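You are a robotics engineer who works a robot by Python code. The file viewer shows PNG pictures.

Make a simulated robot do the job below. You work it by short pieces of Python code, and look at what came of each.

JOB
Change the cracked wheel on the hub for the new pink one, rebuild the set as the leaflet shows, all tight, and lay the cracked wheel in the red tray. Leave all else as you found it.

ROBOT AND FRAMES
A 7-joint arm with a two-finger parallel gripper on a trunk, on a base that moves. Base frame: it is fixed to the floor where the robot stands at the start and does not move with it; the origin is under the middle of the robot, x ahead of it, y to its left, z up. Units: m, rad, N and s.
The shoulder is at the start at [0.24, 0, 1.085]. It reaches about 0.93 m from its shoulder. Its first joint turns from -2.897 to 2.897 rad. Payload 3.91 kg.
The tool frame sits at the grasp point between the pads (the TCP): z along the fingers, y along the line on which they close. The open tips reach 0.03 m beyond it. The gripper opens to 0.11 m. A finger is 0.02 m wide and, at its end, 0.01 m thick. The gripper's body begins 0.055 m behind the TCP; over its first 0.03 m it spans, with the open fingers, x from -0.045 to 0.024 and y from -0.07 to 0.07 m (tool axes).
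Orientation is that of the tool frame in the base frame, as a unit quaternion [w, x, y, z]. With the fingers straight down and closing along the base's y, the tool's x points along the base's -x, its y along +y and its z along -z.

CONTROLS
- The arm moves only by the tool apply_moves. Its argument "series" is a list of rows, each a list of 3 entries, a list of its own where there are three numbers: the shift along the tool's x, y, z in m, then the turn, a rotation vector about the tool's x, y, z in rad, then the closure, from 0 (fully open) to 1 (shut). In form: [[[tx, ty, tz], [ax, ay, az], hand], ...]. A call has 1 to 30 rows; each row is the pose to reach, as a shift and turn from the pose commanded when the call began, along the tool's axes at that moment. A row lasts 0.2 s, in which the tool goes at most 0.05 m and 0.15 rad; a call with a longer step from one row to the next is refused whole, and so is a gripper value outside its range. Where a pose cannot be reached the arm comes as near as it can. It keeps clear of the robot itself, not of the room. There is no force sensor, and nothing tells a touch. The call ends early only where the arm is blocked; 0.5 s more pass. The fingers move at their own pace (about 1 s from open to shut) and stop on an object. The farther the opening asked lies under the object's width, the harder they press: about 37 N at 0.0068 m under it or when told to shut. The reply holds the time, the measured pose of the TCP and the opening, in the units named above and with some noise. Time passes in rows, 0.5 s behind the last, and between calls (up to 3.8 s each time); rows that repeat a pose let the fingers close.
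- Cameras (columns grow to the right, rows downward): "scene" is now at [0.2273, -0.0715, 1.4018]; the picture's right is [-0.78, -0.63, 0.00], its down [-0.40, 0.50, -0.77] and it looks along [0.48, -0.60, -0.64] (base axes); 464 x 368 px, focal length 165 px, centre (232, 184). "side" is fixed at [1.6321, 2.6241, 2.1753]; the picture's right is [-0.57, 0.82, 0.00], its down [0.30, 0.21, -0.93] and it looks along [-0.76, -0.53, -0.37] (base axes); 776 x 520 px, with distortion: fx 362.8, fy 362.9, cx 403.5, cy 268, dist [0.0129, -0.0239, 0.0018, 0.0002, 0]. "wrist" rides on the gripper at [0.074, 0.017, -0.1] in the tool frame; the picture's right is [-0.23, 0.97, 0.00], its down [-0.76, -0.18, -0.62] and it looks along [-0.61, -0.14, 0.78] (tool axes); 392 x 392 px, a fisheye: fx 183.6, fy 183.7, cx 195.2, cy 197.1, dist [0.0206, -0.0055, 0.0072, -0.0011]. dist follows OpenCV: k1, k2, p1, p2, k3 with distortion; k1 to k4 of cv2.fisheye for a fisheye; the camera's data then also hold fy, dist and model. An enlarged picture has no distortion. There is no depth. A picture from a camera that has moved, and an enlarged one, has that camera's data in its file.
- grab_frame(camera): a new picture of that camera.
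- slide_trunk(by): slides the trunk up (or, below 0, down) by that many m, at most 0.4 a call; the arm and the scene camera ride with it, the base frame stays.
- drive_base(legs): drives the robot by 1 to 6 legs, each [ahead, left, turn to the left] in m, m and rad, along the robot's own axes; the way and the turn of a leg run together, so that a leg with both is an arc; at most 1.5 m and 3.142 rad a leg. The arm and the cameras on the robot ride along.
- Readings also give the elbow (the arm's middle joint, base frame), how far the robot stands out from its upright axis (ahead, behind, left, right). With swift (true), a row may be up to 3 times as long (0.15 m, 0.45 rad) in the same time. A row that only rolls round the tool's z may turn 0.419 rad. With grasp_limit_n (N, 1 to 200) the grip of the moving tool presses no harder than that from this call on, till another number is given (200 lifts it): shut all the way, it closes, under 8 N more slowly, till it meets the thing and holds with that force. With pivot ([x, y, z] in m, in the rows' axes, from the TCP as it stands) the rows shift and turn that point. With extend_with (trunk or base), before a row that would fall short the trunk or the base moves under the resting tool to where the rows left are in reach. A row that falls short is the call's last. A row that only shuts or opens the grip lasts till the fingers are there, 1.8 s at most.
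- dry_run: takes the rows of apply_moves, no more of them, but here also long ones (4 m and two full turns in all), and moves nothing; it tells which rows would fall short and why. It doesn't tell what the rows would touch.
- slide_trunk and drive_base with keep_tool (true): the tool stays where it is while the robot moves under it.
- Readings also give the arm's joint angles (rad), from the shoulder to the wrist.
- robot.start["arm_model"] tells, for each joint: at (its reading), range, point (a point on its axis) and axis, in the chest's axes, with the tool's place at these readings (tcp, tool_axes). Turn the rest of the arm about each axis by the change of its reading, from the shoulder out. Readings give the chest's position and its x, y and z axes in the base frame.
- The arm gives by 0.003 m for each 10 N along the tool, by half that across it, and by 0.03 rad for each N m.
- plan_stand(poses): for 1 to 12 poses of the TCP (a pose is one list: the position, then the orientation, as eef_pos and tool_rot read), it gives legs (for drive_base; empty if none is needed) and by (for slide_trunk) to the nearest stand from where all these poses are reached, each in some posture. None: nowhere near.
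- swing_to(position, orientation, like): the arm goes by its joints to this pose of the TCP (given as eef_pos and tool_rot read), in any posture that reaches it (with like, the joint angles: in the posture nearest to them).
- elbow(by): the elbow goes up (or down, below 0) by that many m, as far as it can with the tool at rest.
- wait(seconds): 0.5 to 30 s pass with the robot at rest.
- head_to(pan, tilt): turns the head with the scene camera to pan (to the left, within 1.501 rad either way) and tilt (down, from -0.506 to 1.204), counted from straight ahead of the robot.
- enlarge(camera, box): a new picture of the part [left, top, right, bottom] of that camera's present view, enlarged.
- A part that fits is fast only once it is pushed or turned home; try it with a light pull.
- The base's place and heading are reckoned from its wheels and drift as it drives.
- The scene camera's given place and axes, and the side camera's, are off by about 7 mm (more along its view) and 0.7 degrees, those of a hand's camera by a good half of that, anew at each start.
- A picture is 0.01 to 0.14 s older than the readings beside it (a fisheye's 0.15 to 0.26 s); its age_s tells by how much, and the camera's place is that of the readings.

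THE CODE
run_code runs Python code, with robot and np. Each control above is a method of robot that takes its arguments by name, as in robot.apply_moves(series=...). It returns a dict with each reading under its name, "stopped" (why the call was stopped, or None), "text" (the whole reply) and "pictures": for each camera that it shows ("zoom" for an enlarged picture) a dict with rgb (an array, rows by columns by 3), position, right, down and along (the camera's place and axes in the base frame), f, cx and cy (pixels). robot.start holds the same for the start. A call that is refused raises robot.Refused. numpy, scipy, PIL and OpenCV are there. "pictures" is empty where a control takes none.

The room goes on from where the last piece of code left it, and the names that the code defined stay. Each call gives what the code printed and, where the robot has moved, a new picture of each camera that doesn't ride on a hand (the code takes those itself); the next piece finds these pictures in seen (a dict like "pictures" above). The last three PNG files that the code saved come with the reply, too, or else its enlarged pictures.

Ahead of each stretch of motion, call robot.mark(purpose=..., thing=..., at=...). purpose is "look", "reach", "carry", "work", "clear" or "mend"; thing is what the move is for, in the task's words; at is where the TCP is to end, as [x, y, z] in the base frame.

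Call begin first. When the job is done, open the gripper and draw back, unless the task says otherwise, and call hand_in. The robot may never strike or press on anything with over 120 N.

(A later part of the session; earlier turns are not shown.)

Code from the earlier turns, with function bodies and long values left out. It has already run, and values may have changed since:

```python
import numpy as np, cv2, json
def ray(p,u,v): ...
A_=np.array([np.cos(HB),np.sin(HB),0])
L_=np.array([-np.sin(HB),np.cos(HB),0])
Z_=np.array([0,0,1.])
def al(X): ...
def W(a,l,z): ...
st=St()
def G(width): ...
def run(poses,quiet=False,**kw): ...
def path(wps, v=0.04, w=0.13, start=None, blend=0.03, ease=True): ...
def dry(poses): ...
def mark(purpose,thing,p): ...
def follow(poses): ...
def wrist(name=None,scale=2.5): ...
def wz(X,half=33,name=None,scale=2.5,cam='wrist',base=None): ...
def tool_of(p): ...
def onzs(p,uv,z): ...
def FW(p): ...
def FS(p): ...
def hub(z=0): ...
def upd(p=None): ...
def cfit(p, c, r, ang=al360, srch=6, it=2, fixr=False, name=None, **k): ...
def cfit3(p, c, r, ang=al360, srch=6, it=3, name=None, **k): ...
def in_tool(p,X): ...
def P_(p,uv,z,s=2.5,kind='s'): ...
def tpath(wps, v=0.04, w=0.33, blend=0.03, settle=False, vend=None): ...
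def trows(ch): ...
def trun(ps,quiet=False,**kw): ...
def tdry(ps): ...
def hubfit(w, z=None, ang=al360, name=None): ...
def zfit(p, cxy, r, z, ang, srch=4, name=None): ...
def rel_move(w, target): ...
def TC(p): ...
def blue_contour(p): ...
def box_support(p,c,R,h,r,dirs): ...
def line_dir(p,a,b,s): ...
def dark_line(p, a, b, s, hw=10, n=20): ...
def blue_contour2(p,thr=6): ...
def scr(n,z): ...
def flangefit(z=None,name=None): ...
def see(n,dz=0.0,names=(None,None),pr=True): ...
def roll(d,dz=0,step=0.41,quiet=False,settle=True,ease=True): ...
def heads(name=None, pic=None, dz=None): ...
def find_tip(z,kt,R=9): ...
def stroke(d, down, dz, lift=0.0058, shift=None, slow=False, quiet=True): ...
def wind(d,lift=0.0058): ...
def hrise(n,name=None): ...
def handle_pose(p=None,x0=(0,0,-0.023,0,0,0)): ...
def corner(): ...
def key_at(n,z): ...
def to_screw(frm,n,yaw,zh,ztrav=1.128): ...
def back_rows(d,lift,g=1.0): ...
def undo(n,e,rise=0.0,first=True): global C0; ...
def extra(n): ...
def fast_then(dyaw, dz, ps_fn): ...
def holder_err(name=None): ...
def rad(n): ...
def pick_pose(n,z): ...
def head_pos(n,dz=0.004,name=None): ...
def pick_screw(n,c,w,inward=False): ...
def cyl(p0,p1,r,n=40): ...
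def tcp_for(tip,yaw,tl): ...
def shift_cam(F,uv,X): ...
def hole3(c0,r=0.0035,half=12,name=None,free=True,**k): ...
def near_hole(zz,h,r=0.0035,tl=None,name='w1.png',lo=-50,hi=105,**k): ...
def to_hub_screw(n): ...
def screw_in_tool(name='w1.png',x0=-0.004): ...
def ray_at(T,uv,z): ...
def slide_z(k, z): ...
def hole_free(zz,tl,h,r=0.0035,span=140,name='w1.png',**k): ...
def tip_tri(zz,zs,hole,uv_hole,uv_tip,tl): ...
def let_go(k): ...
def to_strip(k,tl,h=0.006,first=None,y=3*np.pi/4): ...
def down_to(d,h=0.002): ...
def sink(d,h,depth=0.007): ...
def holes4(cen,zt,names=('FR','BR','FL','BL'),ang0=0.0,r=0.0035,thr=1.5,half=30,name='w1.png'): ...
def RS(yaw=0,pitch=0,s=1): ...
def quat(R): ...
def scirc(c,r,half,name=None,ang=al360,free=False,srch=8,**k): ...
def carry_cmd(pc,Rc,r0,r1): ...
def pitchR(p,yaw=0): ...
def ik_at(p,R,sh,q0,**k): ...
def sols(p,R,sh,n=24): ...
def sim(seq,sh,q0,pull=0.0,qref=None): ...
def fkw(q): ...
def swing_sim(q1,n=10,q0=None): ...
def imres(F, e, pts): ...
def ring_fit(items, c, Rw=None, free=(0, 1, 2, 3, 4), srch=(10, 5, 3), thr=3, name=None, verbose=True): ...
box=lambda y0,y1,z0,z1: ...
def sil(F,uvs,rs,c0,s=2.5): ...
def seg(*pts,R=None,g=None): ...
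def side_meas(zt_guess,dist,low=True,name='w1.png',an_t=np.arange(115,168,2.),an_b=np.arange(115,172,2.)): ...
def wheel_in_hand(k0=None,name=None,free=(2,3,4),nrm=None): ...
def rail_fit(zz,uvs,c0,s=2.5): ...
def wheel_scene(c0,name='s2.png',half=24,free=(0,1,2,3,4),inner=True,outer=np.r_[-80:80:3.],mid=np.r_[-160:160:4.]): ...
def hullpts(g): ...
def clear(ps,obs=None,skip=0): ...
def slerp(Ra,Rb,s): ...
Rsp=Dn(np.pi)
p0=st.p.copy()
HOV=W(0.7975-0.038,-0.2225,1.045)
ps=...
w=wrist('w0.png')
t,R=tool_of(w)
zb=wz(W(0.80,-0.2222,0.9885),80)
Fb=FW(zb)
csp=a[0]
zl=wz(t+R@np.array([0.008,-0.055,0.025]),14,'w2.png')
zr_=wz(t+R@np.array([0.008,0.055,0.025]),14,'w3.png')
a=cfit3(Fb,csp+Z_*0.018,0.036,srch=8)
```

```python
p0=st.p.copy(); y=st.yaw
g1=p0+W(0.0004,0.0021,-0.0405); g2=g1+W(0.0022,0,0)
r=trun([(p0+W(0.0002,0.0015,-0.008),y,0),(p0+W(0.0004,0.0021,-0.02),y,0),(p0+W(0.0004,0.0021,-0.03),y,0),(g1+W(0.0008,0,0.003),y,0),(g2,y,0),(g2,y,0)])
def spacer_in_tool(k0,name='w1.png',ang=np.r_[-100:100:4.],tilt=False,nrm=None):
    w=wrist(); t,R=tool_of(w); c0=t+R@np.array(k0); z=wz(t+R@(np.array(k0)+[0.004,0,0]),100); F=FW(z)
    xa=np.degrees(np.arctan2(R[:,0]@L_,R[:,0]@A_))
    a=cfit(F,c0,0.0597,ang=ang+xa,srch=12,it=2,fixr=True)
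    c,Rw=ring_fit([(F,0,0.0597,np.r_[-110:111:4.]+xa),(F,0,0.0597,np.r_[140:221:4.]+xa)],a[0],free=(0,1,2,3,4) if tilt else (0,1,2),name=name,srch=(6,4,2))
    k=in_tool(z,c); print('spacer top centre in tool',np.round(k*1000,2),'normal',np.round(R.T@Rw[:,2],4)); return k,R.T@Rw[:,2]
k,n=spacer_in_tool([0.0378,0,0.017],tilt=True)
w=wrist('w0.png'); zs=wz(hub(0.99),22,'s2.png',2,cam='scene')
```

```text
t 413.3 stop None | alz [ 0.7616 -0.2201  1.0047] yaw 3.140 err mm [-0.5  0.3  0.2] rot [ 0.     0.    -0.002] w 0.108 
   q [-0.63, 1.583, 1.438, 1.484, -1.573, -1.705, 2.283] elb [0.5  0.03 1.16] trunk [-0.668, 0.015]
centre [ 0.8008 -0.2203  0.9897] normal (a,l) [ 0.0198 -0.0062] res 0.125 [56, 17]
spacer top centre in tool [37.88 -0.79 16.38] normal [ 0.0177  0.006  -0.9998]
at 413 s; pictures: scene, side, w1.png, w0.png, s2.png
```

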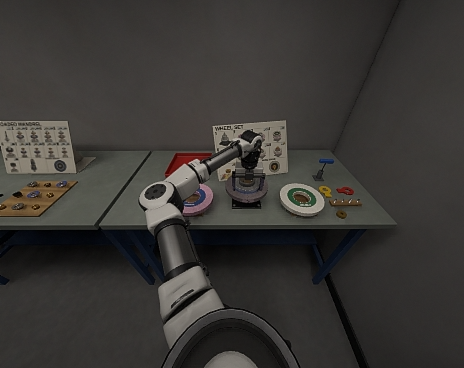

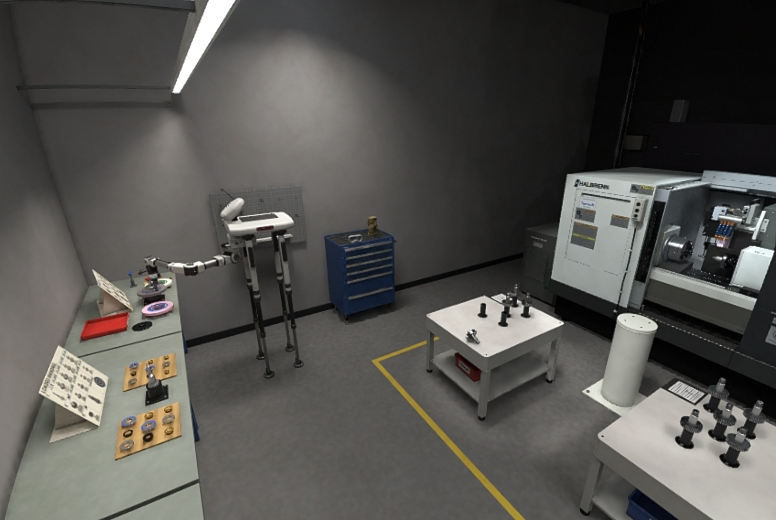

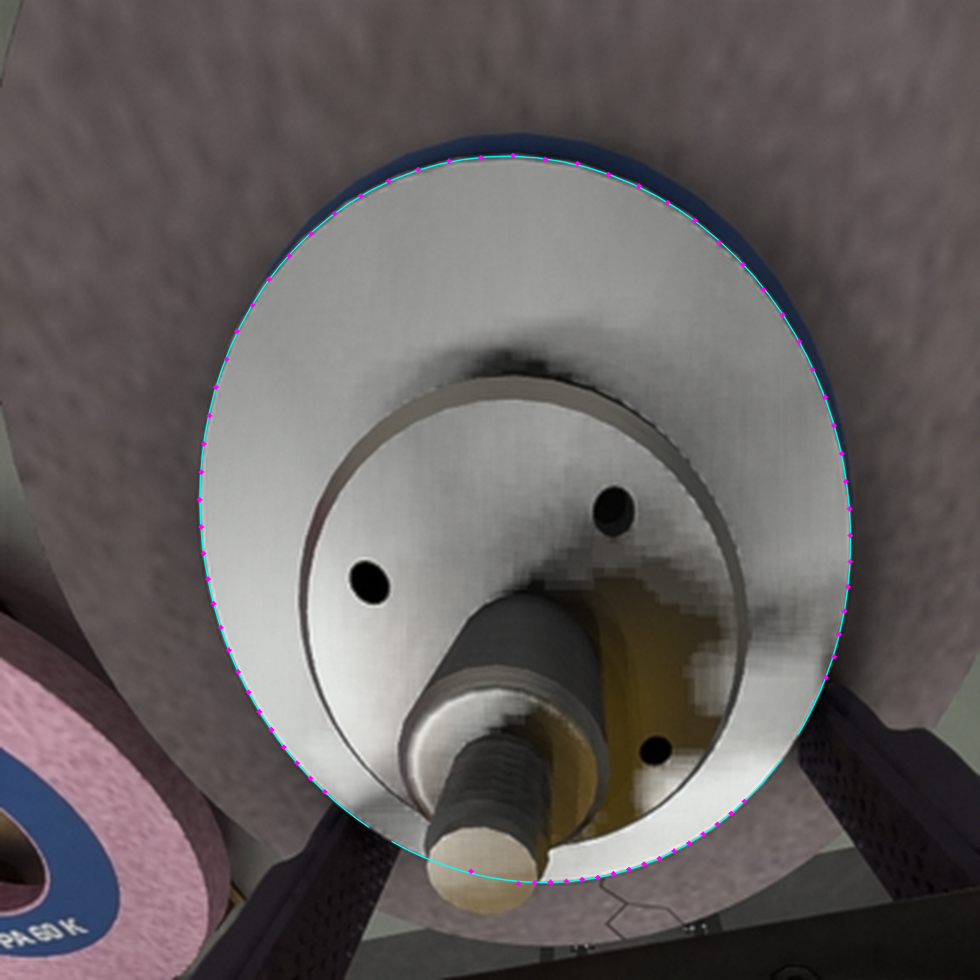

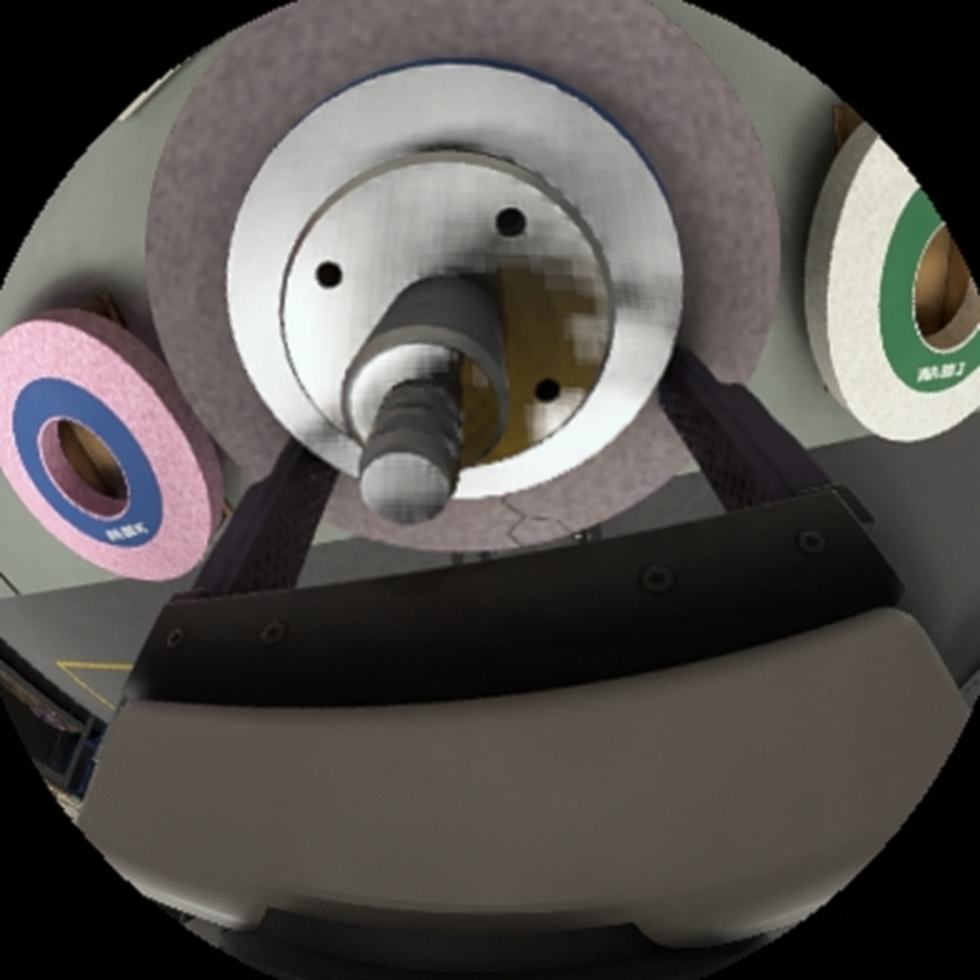

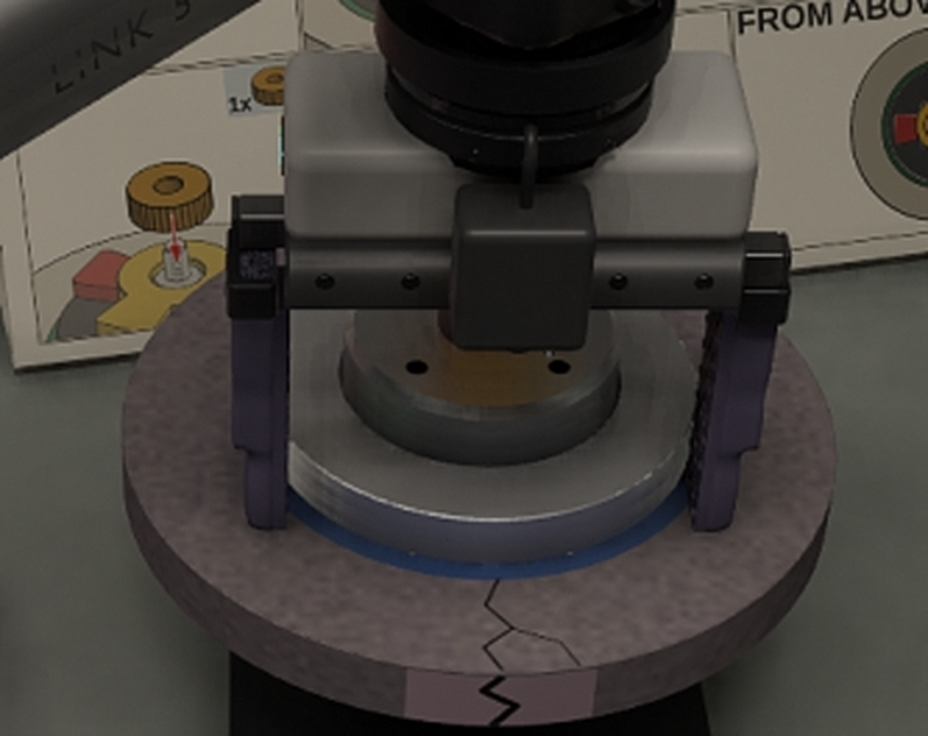

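```python
p1=st.p+W(0.0006,0.0006,0); y=st.yaw
r=trun([(p1,y,0),(p1,y,1.0)]+[(p1,y,1.0)],grasp_limit_n=200)
k0,n0=spacer_in_tool([0.0375,0,0.0165],name=None)
SPG=p1.copy()
mark('carry','spacer ring',W(0.727,-0.483,0.954))
r=trun([(p1+Z_*0.003,y,1.0),(p1+Z_*0.008,y,1.0),(p1+Z_*0.008,y,1.0)])
k,n=spacer_in_tool([0.0375,0,0.0175],tilt=True)
zs=wz(hub(0.99),22,'s2.png',2,cam='scene')
sd=robot.grab_frame(camera='side')['pictures']['side']; z3=wz(hub(1.0),12,'s3.png',1.5,cam='side',base=sd)
```

```text
t 414.7 stop None | alz [ 0.7582 -0.2194  1.0046] yaw 3.134 err mm [-4.5  0.4  0.1] rot [-0.002  0.008 -0.008] w 0.1003 
   q [-0.634, 1.58, 1.436, 1.485, -1.578, -1.712, 2.288] elb [0.5  0.03 1.16] trunk [-0.668, 0.015]
centre [ 0.8009 -0.2211  0.9892] normal (a,l) [0. 0.] res 0.282 [55, 15]
spacer top centre in tool [40.85  0.37 15.76] normal [-0.0113  0.0026 -0.9999]
t 415.5 stop None | alz [ 0.7588 -0.2192  1.0055] yaw -3.141 err mm [-3.9  0.6 -7. ] rot [0.002 0.021 0.   ] w 0.0999 
   q [-0.63, 1.583, 1.433, 1.48, -1.585, -1.724, 2.281] elb [0.5  0.03 1.16] trunk [-0.668, 0.015]
centre [ 0.8015 -0.2199  0.9895] normal (a,l) [ 0.0364 -0.0116] res 0.096 [56, 18]
spacer top centre in tool [42.14  0.29 16.06] normal [ 0.0135  0.0099 -0.9999]
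at 416 s; pictures: scene, side, w1.png, s2.png, s3.png
```

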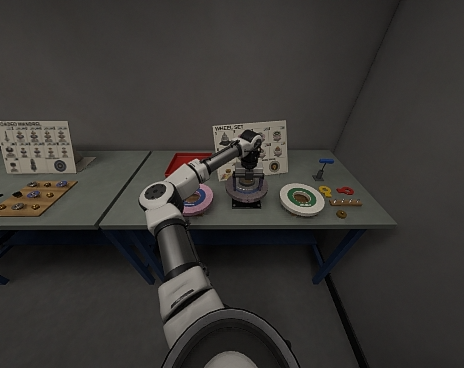

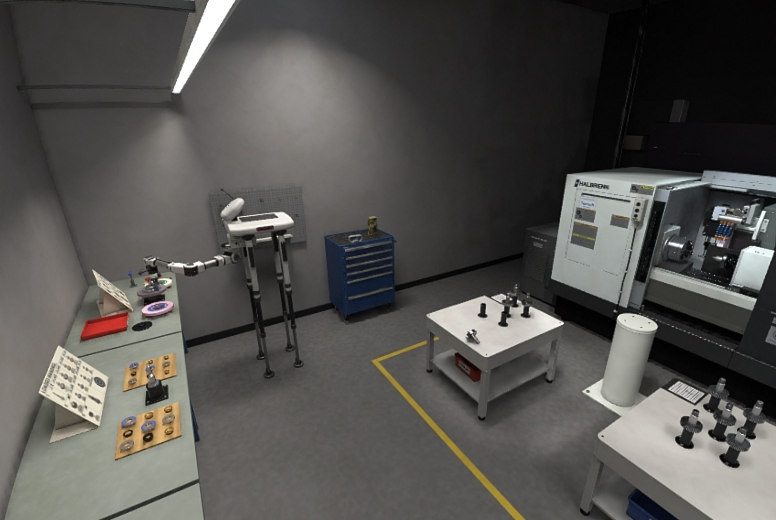

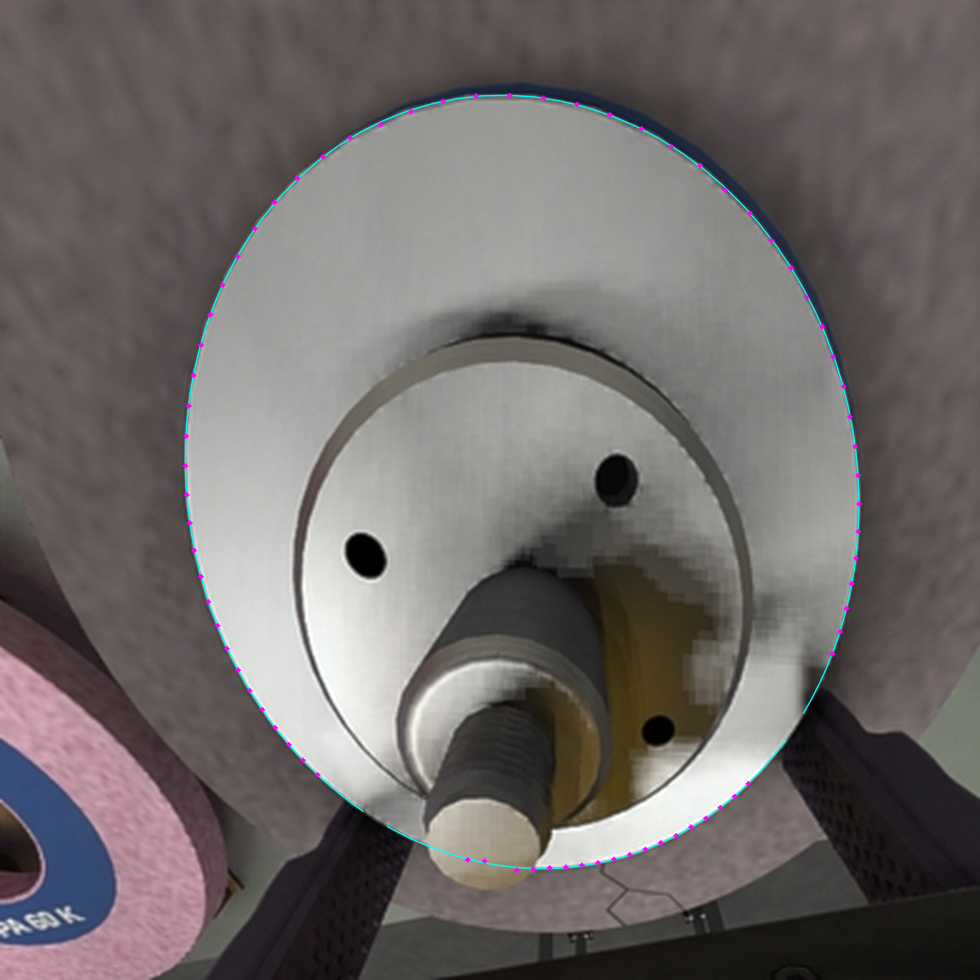

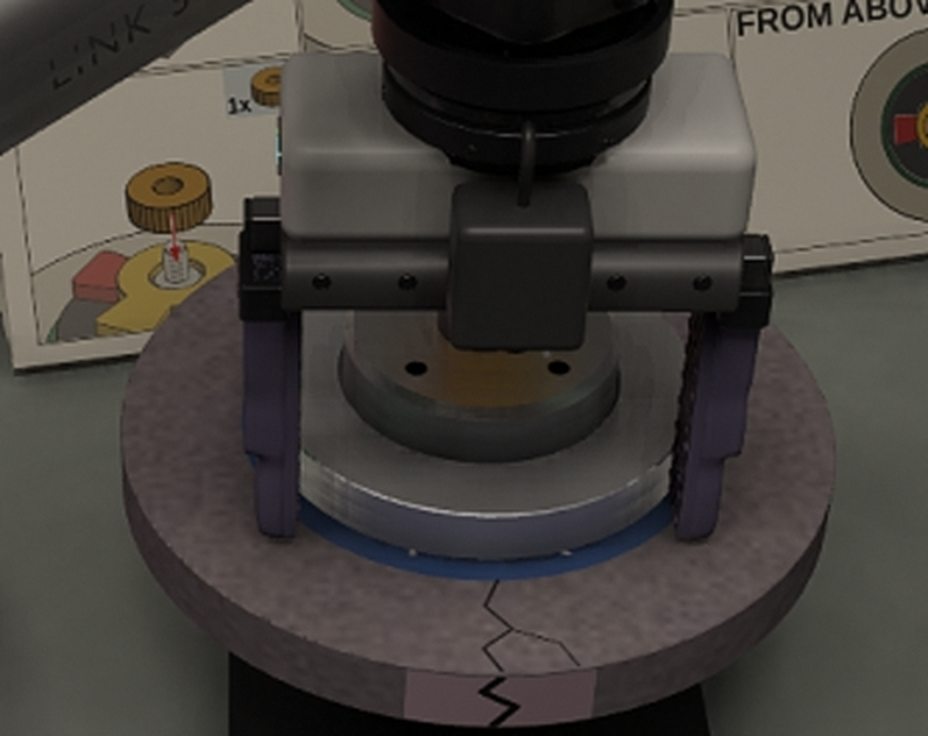

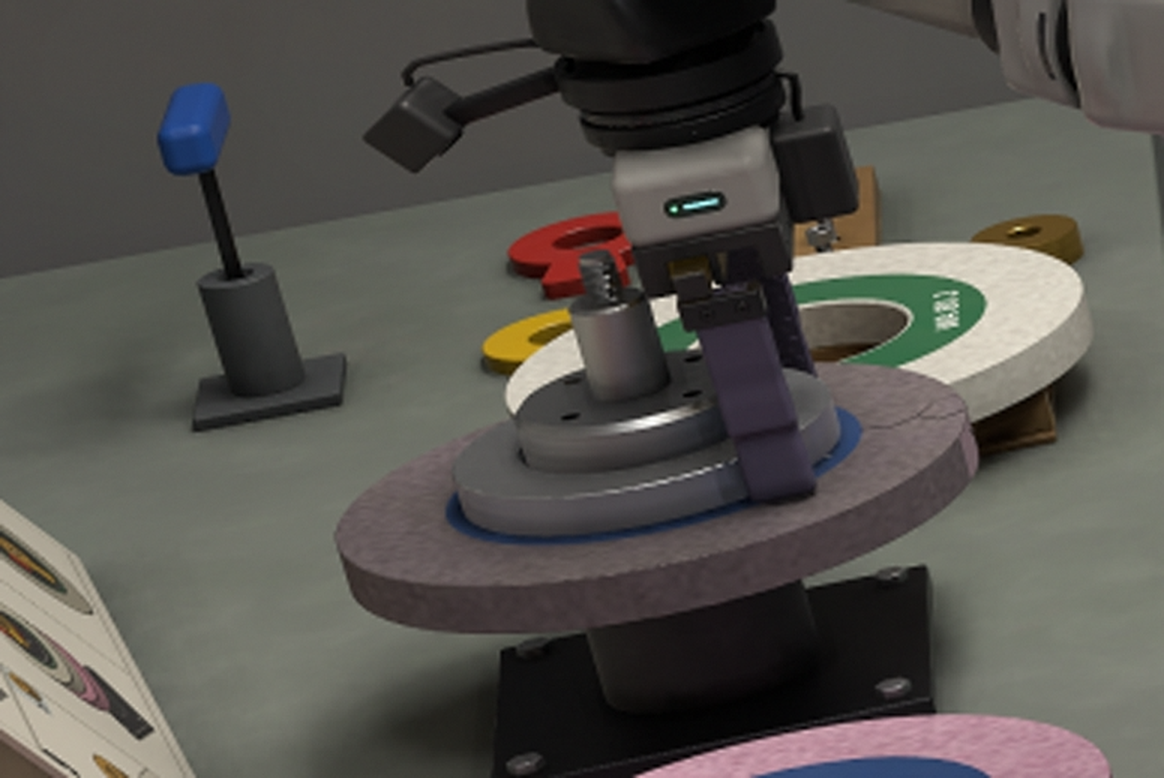

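```python
mark('mend','spacer ring',SPG+W(-0.004,0,0))
p2=SPG+W(-0.003,0,0.0005); y=st.yaw
r=trun([(SPG+W(-0.001,0,0.004),y,1.0),(p2,y,1.0),(p2,y,0.0)])
k,n=spacer_in_tool([0.041,0,0.017],name='w1.png')
# way to the side approach of the cracked wheel
R1s=RS(0,0,1); p0=st.p.copy()
PRE2=W(0.652,-0.2221,1.0011-0.0362)
ps=[(p0+W(-0.003,0,0.012),st.R,0.0)]
ps+=path([(p0+W(-0.02,0,0.045),st.R,0.0),(W(0.69,-0.235,1.06),slerp(st.R,R1s,0.35),G(0.07)),(W(0.635,-0.23,0.99),slerp(st.R,R1s,0.9),G(0.03)),(W(0.635,-0.2221,0.966),R1s,G(0.03)),(PRE2,R1s,G(0.03))],start=ps[-1],w=0.14,blend=0.02)
ps.append(ps[-1]); print(len(ps)); clear(ps,skip=2); dry(ps); print(np.round(follow(ps)[::3],2))
```

```text
t 416.6 stop None | alz [ 0.7589 -0.2206  1.0046] yaw -3.141 err mm [-0.8 -0.8 -0.4] rot [ 0.    -0.002  0.   ] w 0.1102 
   q [-0.639, 1.597, 1.447, 1.496, -1.587, -1.696, 2.276] elb [0.5  0.03 1.16] trunk [-0.668, 0.015]
centre [ 0.7995 -0.2213  0.9899] normal (a,l) [0. 0.] res 0.174 [55, 17]
spacer top centre in tool [39.3   0.53 16.06] normal [-0.0006 -0.0026 -1.    ]
21
{'white': (0.14, 2), 'hubwheel': (0.017, 20), 'spacer': (0.033, 2), 'core': (0.039, 2), 'stud': (0.055, 2), 'pink': (0.138, 2), 'bench': (0.045, 20)}
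every row is in reach
[[-0.64  1.61  1.43  1.5  -1.6  -1.71  2.27  0.  ]
 [-0.76  1.61  1.34  1.71 -1.61 -1.64  2.06  0.  ]
 [-0.93  1.5   1.28  2.02 -1.41 -1.44  1.71  0.  ]
 [-1.07  1.31  1.33  2.3  -1.03 -1.3   1.37  0.  ]
 [-1.21  1.03  1.51  2.48 -0.48 -1.24  1.11  0.  ]
 [-1.42  0.74  1.87  2.54  0.17 -1.12  0.89  0.  ]
 [-1.61  0.6   2.17  2.43  0.71 -0.97  0.54  0.  ]]
at 417 s; pictures: scene, side, w1.png
```

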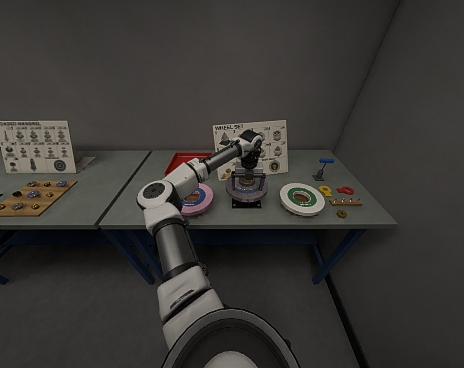

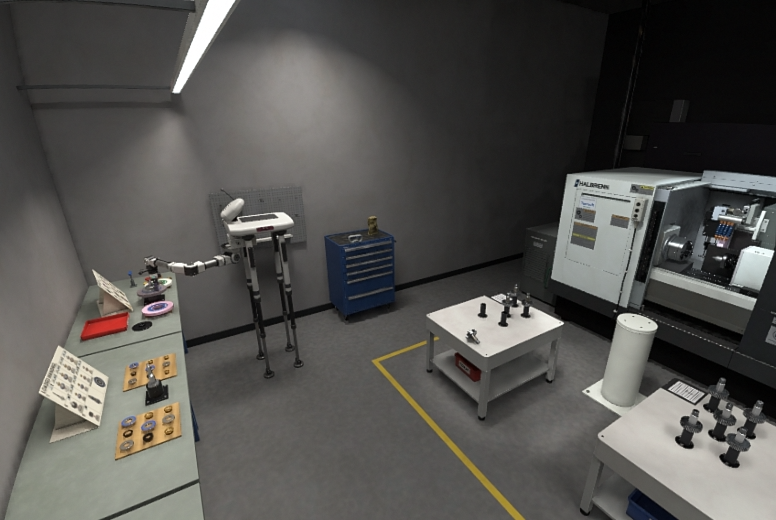

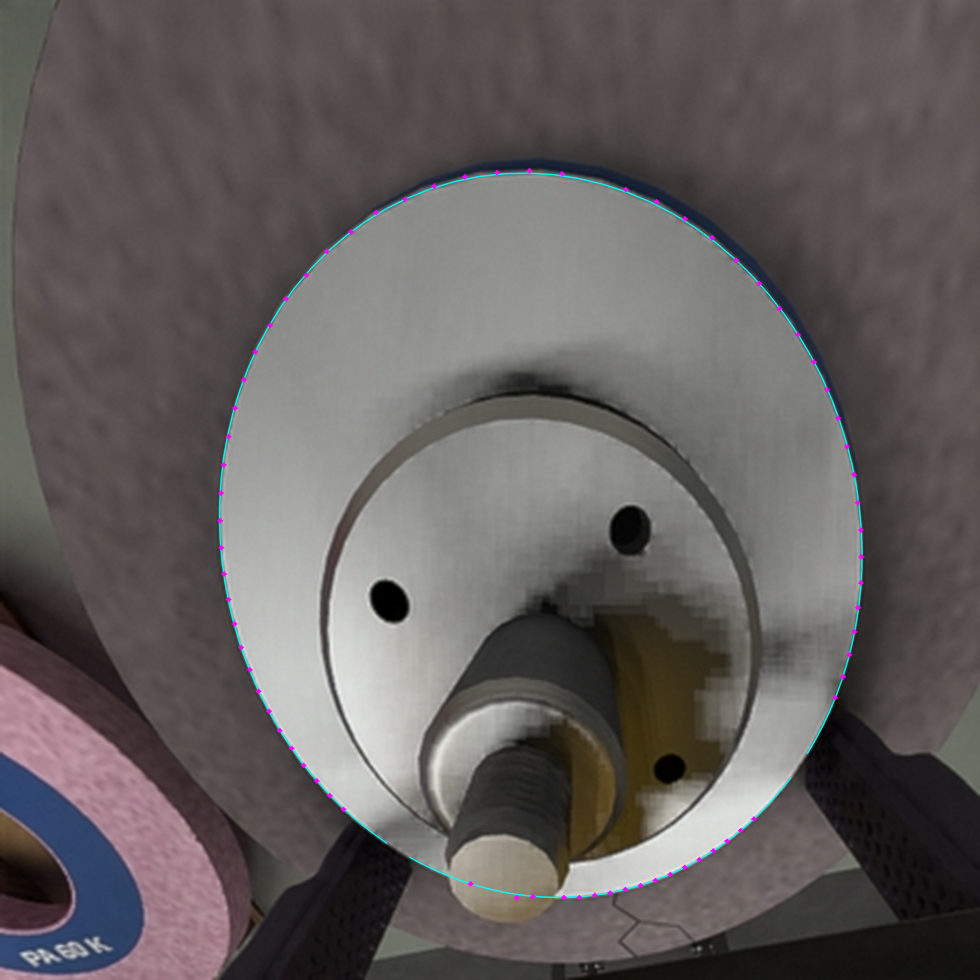

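```python
mark('reach','cracked wheel',W(0.709,-0.2221,0.965))
r=run(ps)
def side_axis(c0,name='w1.png',thick=0.02):
    # wheel in front of the level hand: outlines give the axis, near edges the height
    w=wrist(); t,R=tool_of(w); z=wz(c0+W(-0.07,0.027,-0.01),85); F=FW(z)
    cc,_=ring_fit([(F,-0.00045,0.1,np.arange(112,176,2.)),(F,-0.01955,0.1,np.arange(112,176,2.))],c0,free=(2,),srch=(10,5,2),name=name); print('in tool',in_tool(z,cc)); return cc,z
t,R=tool_of(wrist()); cc,zb=side_axis(t+R@np.array([0,0.01,0.1505]))
zs=wz(W(0.76,-0.2225,0.97),24,'s2.png',2,cam='scene')
```

```text
t 421.0 stop None | alz [ 0.6518 -0.222   0.9645] yaw -2.158 err mm [-0.2  0.1 -0.4] rot [ 0.001  0.001 -0.003] w 0.03 
   q [-1.616, 0.572, 2.15, 2.403, 0.696, -0.937, 0.552] elb [0.21 0.02 0.84] trunk [-0.668, 0.015]
centre [ 0.8036 -0.2225  0.9758] normal (a,l) [0. 0.] res 0.282 [31, 25]
in tool [-0.      0.0107  0.1505]
at 421 s; pictures: scene, side, w1.png, s2.png
```

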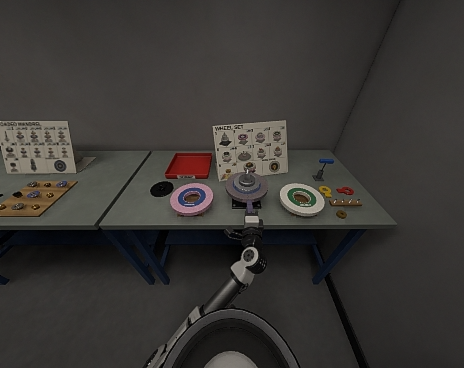

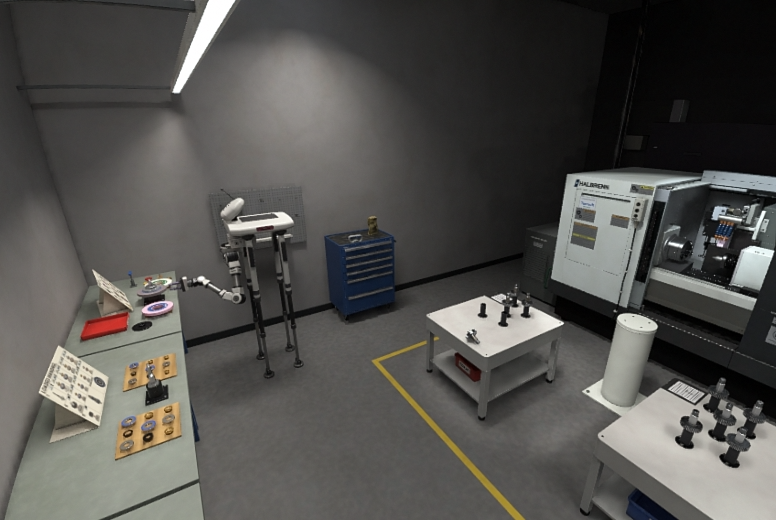

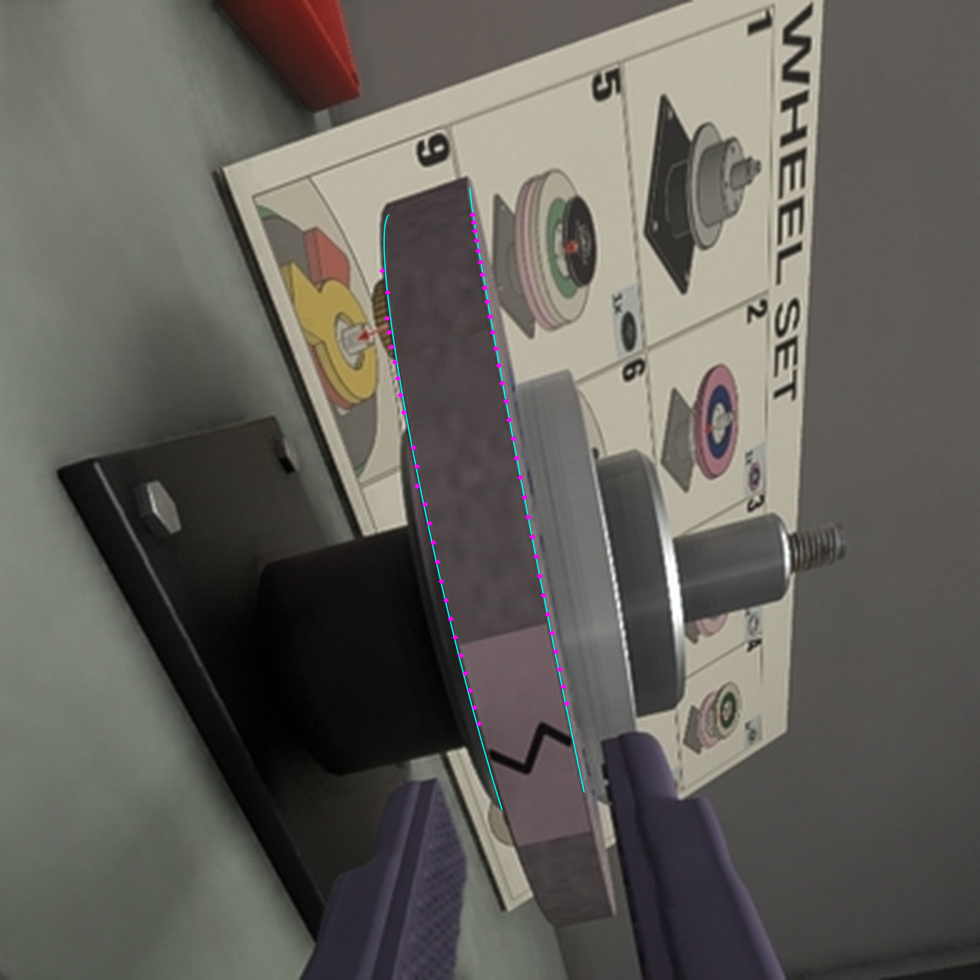

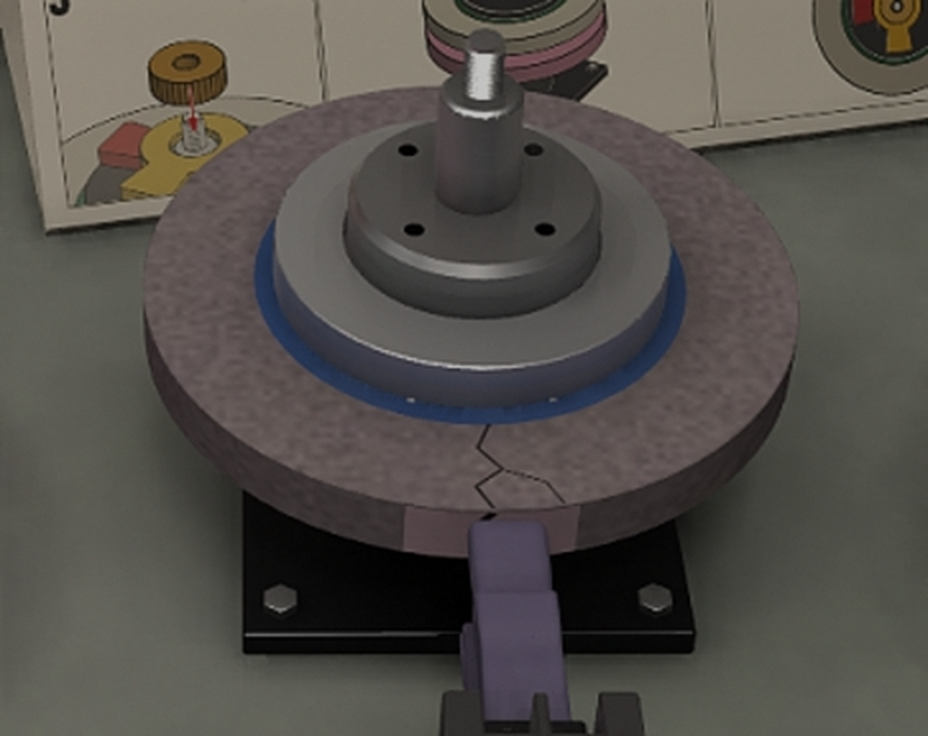

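```python
ax,res=sil(FW(zb),[(428,194),(585,920),(545,376),(622,455),(655,712)],[0.1,0.1,0.06,0.038,0.038],hub(1.0)); print(ax,res); k=in_tool(zb,W(*ax,cc[2])); print(k)
for uv in [(408,432)]:
    o,d=ray(FW(zb),uv[0]/2.5,uv[1]/2.5); v=(W(*ax,0)-o)[:2]; dh=d[:2]/np.linalg.norm(d[:2]); print('hub flange r >=',abs(v[0]*dh[1]-v[1]*dh[0]))
G2=st.p+W(k[2]-0.0922,k[0],k[1]-0.0097); print(al(G2))
PARK=W(0.60,0.29,0.89)
ps=path([(G2,R1s,1.0),(G2+Z_*0.127,R1s,1.0),(W(0.70,-0.08,1.092),R1s,1.0),(W(0.62,0.25,1.0),R1s,1.0),(PARK+Z_*0.06,R1s,1.0),(PARK,R1s,1.0)],v=0.04); print(len(ps)); dry(ps); print(np.round(follow(ps)[::2],2))
```

```text
[ 0.8063 -0.2209] [-0.      0.0002  0.0004 -0.0006 -0.0005]
[0.0015 0.0107 0.1532]
hub flange r >= 0.05698232466331647
[ 0.713  -0.2206  0.9659]
23
every row is in reach
[[-1.55  0.53  2.05  2.35  0.66 -0.91  0.59  0.  ]
 [-1.28  0.52  1.72  2.29  0.51 -0.95  0.69  0.  ]
 [-1.05  0.66  1.46  2.37  0.34 -1.15  0.74  0.  ]
 [-1.22  0.71  1.44  2.42  0.17 -1.09  0.78  0.  ]
 [-1.47  0.76  1.48  2.42 -0.02 -0.93  0.82  0.  ]
 [-1.73  0.83  1.56  2.39 -0.17 -0.71  0.86  0.  ]
 [-1.91  0.95  1.62  2.3  -0.31 -0.48  0.88  0.  ]
 [-2.01  1.09  1.68  2.17 -0.41 -0.24  0.88  0.  ]
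 [-2.05  1.23  1.74  2.01 -0.47  0.    0.84  0.  ]
 [-2.04  1.31  1.81  1.81 -0.47  0.23  0.79  0.  ]
 [-2.02  1.26  1.89  1.65 -0.43  0.38  0.82  0.  ]
 [-2.01  1.21  1.91  1.59 -0.41  0.42  0.85  0.  ]]
at 421 s; pictures: scene, side
```

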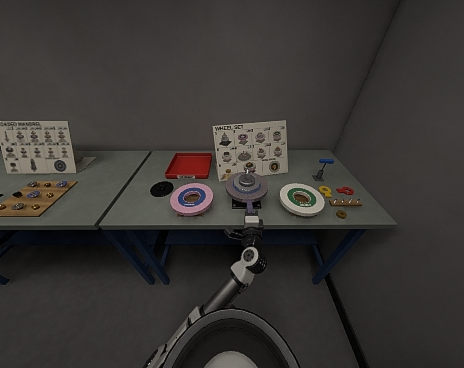

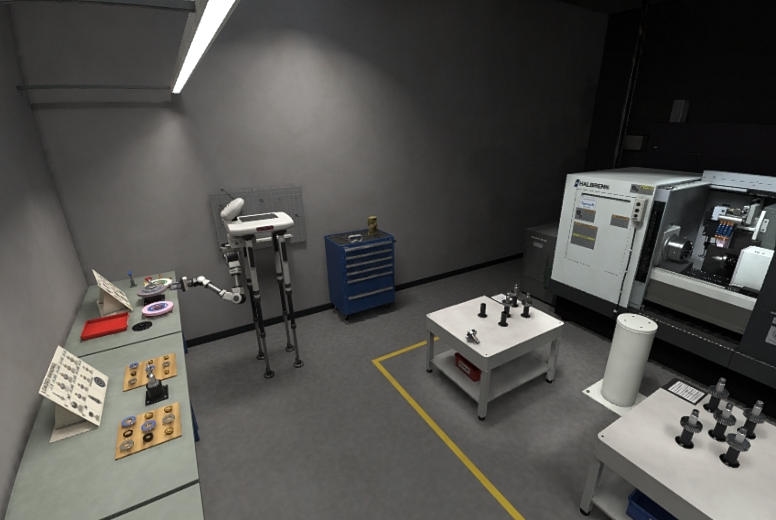

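```python
p0=st.p.copy(); d=G2-p0
r=run([(p0+W(0.01,0.001,0.0007),R1s,st.g),(G2+W(-0.028,0,0),R1s,st.g),(G2+W(-0.01,0,0),R1s,st.g),(G2+W(-0.002,0,0),R1s,G(0.027)),(G2,R1s,G(0.026)),(G2,R1s,1.0)],grasp_limit_n=200)
mark('carry','cracked wheel',W(0.60,0.29,0.89))
r=run([(G2+Z_*0.002,RS(0,-0.012,1),1.0),(G2+Z_*0.005,RS(0,-0.026,1),1.0),(G2+Z_*0.009,RS(0,-0.036,1),1.0),(G2+Z_*0.009,RS(0,-0.036,1),1.0)])
def ring_scene(c0,name='s2.png',half=24,free=(0,1,2,3,4)):
    zs=wz(c0,half,None,cam='scene'); Fs=FS(zs)
    it=[(Fs,0,0.0998,np.r_[-85:85:3.]),(Fs,0,0.066,np.r_[95:160:3.]),(Fs,0,0.066,np.r_[200:265:3.]),(Fs,0,0.0996,np.r_[100:165:3.]),(Fs,0,0.0996,np.r_[195:260:3.])]
    c,Rw=ring_fit(it,c0,free=(0,1,2),srch=(8,5),verbose=False)
    return ring_fit(it,c,name=name,srch=(4,3,2,2),free=free)
c,Rw=ring_scene(W(0.801,-0.2222,0.9815))
t,R=tool_of(wrist()); zz=wz(t+R@np.array([0.02,0,0.03]),60,'w1.png')
```

```text
t 422.9 stop None | alz [ 0.7087 -0.2215  0.9662] yaw -1.567 err mm [-4.3 -0.9  0.3] rot [-0.     0.005  0.003] w 0.0201 
   q [-1.422, 0.464, 1.868, 2.258, 0.586, -0.862, 0.668] elb [ 0.25 -0.01  0.83] trunk [-0.668, 0.015]
t 424.0 stop None | alz [ 0.711  -0.2204  0.9666] yaw -1.595 err mm [-2.   0.2 -8.3] rot [0.    0.049 0.005] w 0.0201 
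   q [-1.41, 0.464, 1.855, 2.265, 0.574, -0.881, 0.679] elb [ 0.25 -0.01  0.83] trunk [-0.668, 0.015]
centre [ 0.7997 -0.222   0.9746] normal (a,l) [0.0126 0.001 ] res 0.303 [49, 22, 22, 22, 22]
at 424 s; pictures: scene, side, s2.png, w1.png
```

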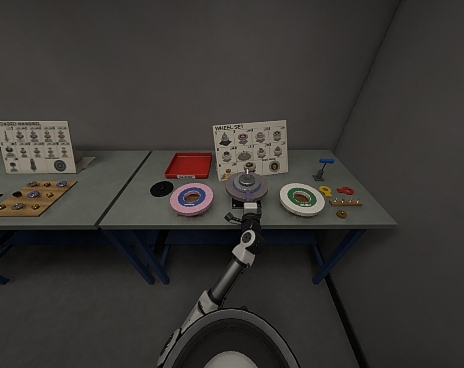

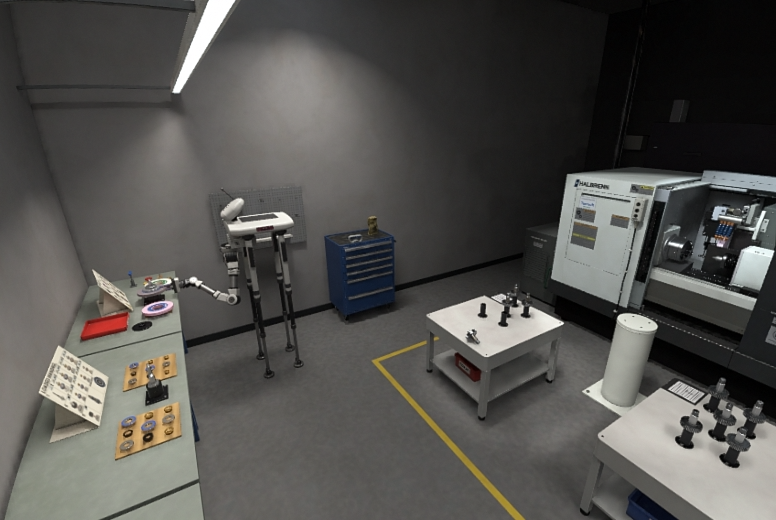

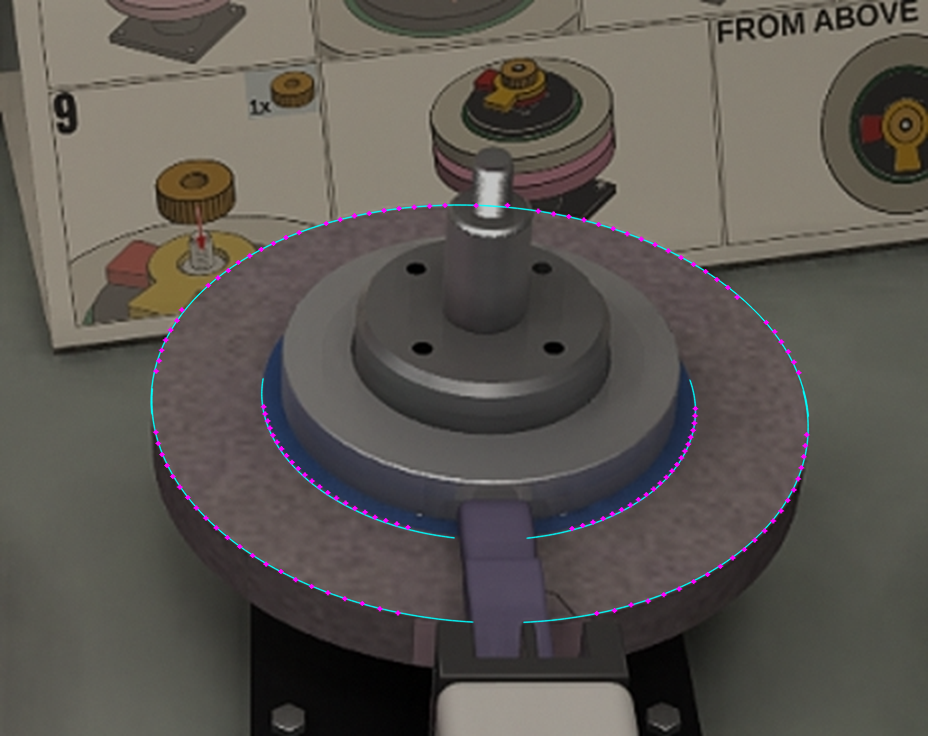

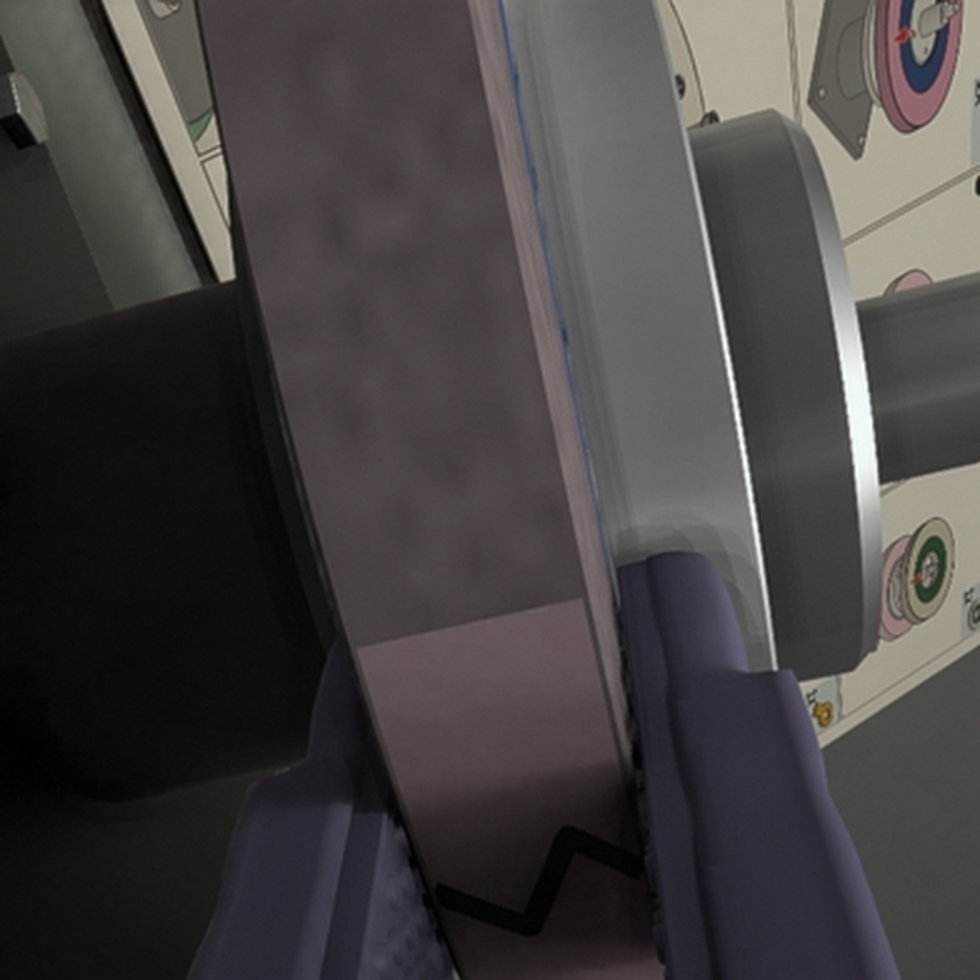

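```python
p1=st.p+W(-0.0035,0,0); Rr=st.R
r=run([(st.p+W(-0.002,0,0),Rr,1.0),(p1,Rr,1.0),(p1,Rr,1.0)])
c,Rw=ring_scene(W(0.80,-0.2222,0.9725+r['eef_pos'][2]-0.966))
t,R=tool_of(wrist()); zz=wz(t+R@np.array([0.02,0,0.03]),60,'w1.png')
```

```text
t 424.6 stop None | alz [ 0.7109 -0.2204  0.9666] yaw -1.795 err mm [ 1.4  0.1 -8.3] rot [0.003 0.048 0.005] w 0.0201 
   q [-1.412, 0.466, 1.859, 2.267, 0.576, -0.881, 0.679] elb [ 0.25 -0.01  0.83] trunk [-0.668, 0.015]
centre [ 0.8001 -0.222   0.9743] normal (a,l) [0.0112 0.    ] res 0.289 [48, 22, 22, 22, 22]
at 425 s; pictures: scene, side, s2.png, w1.png
```

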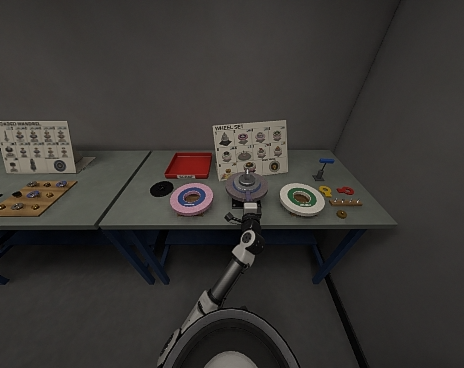

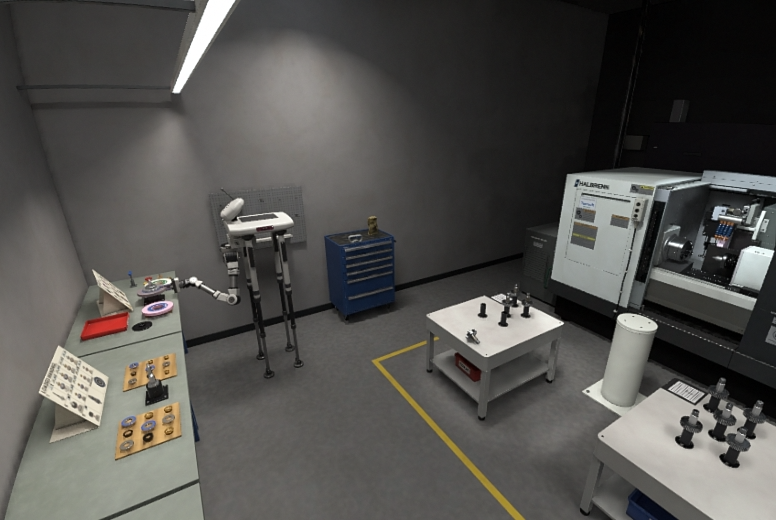

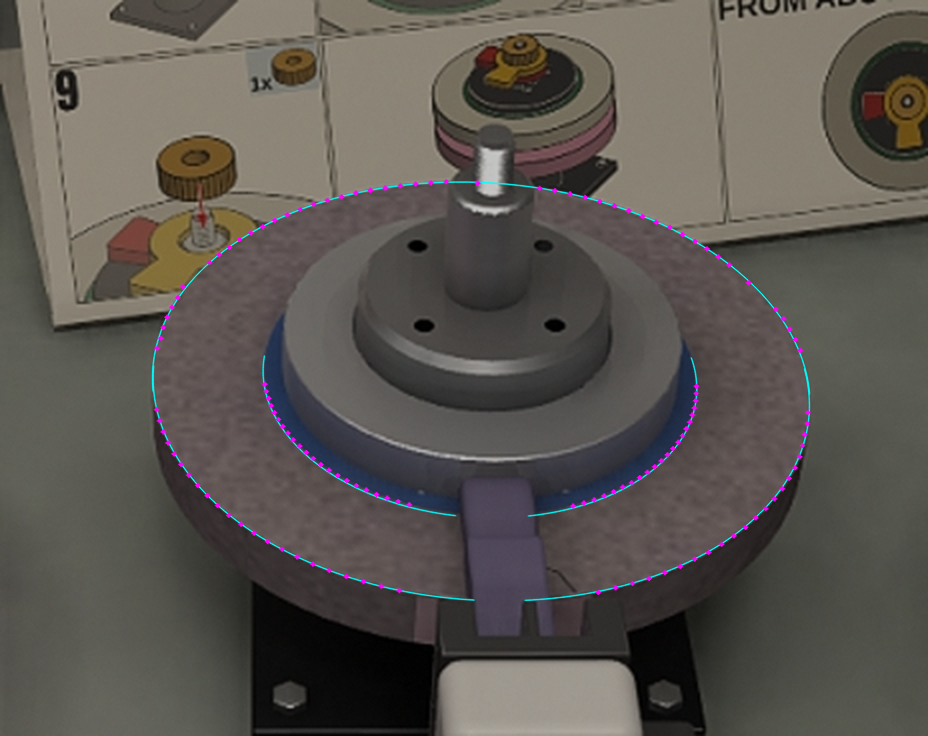

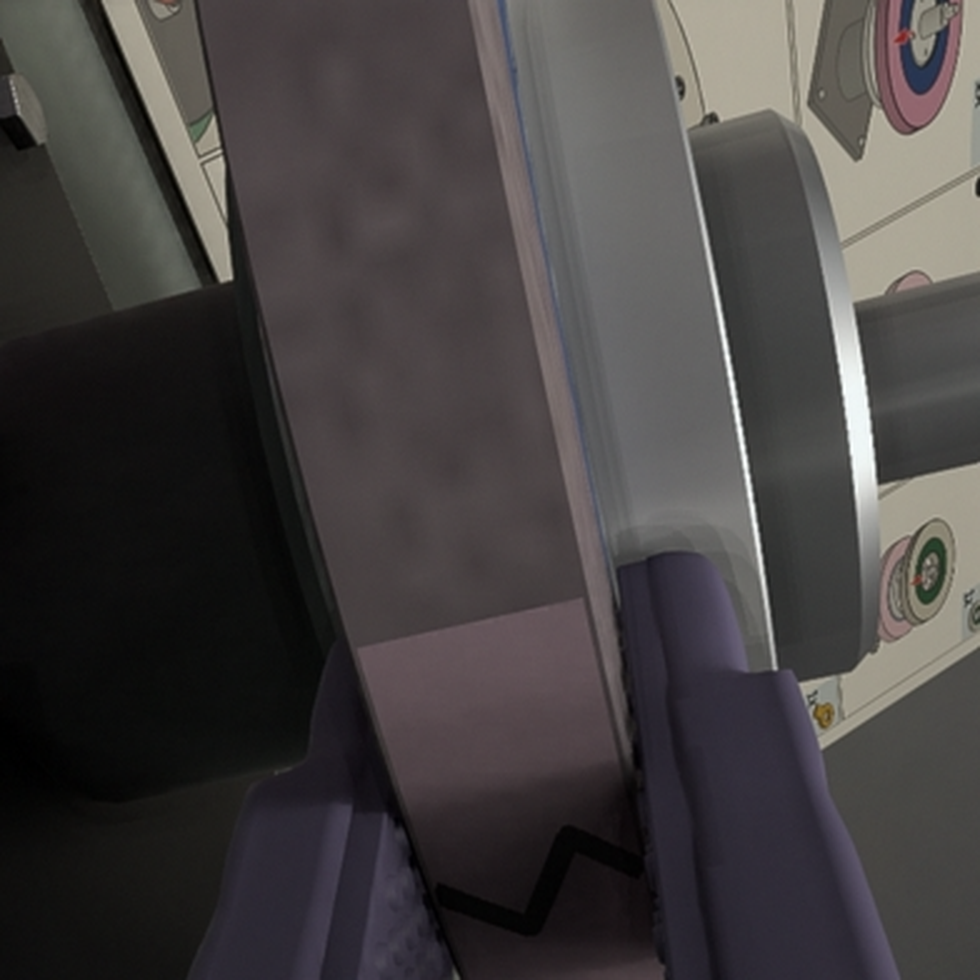

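```python
mark('mend','cracked wheel',G2+W(-0.003,0,0.004))
p1=W(0.7098,al(G2)[1],G2[2]+0.0035)
r=run([(p1+Z_*0.002,RS(0,-0.043,1),1.0),(p1,RS(0,-0.052,1),1.0),(p1,RS(0,-0.056,1),1.0)])
c,Rw=ring_scene(W(0.80,-0.2222,0.9735+r['eef_pos'][2]-0.966))
```

```text
t 425.4 stop None | alz [ 0.7091 -0.2217  0.966 ] yaw 1.573 err mm [-0.7 -1.1 -3.4] rot [0.    0.046 0.   ] w 0.0201 
   q [-1.44, 0.466, 1.888, 2.257, 0.616, -0.843, 0.646] elb [ 0.24 -0.01  0.83] trunk [-0.668, 0.015]
centre [ 0.7993 -0.2221  0.9741] normal (a,l) [-0.0126  0.0007] res 0.295 [46, 22, 22, 22, 22]
at 425 s; pictures: scene, side, s2.png
```

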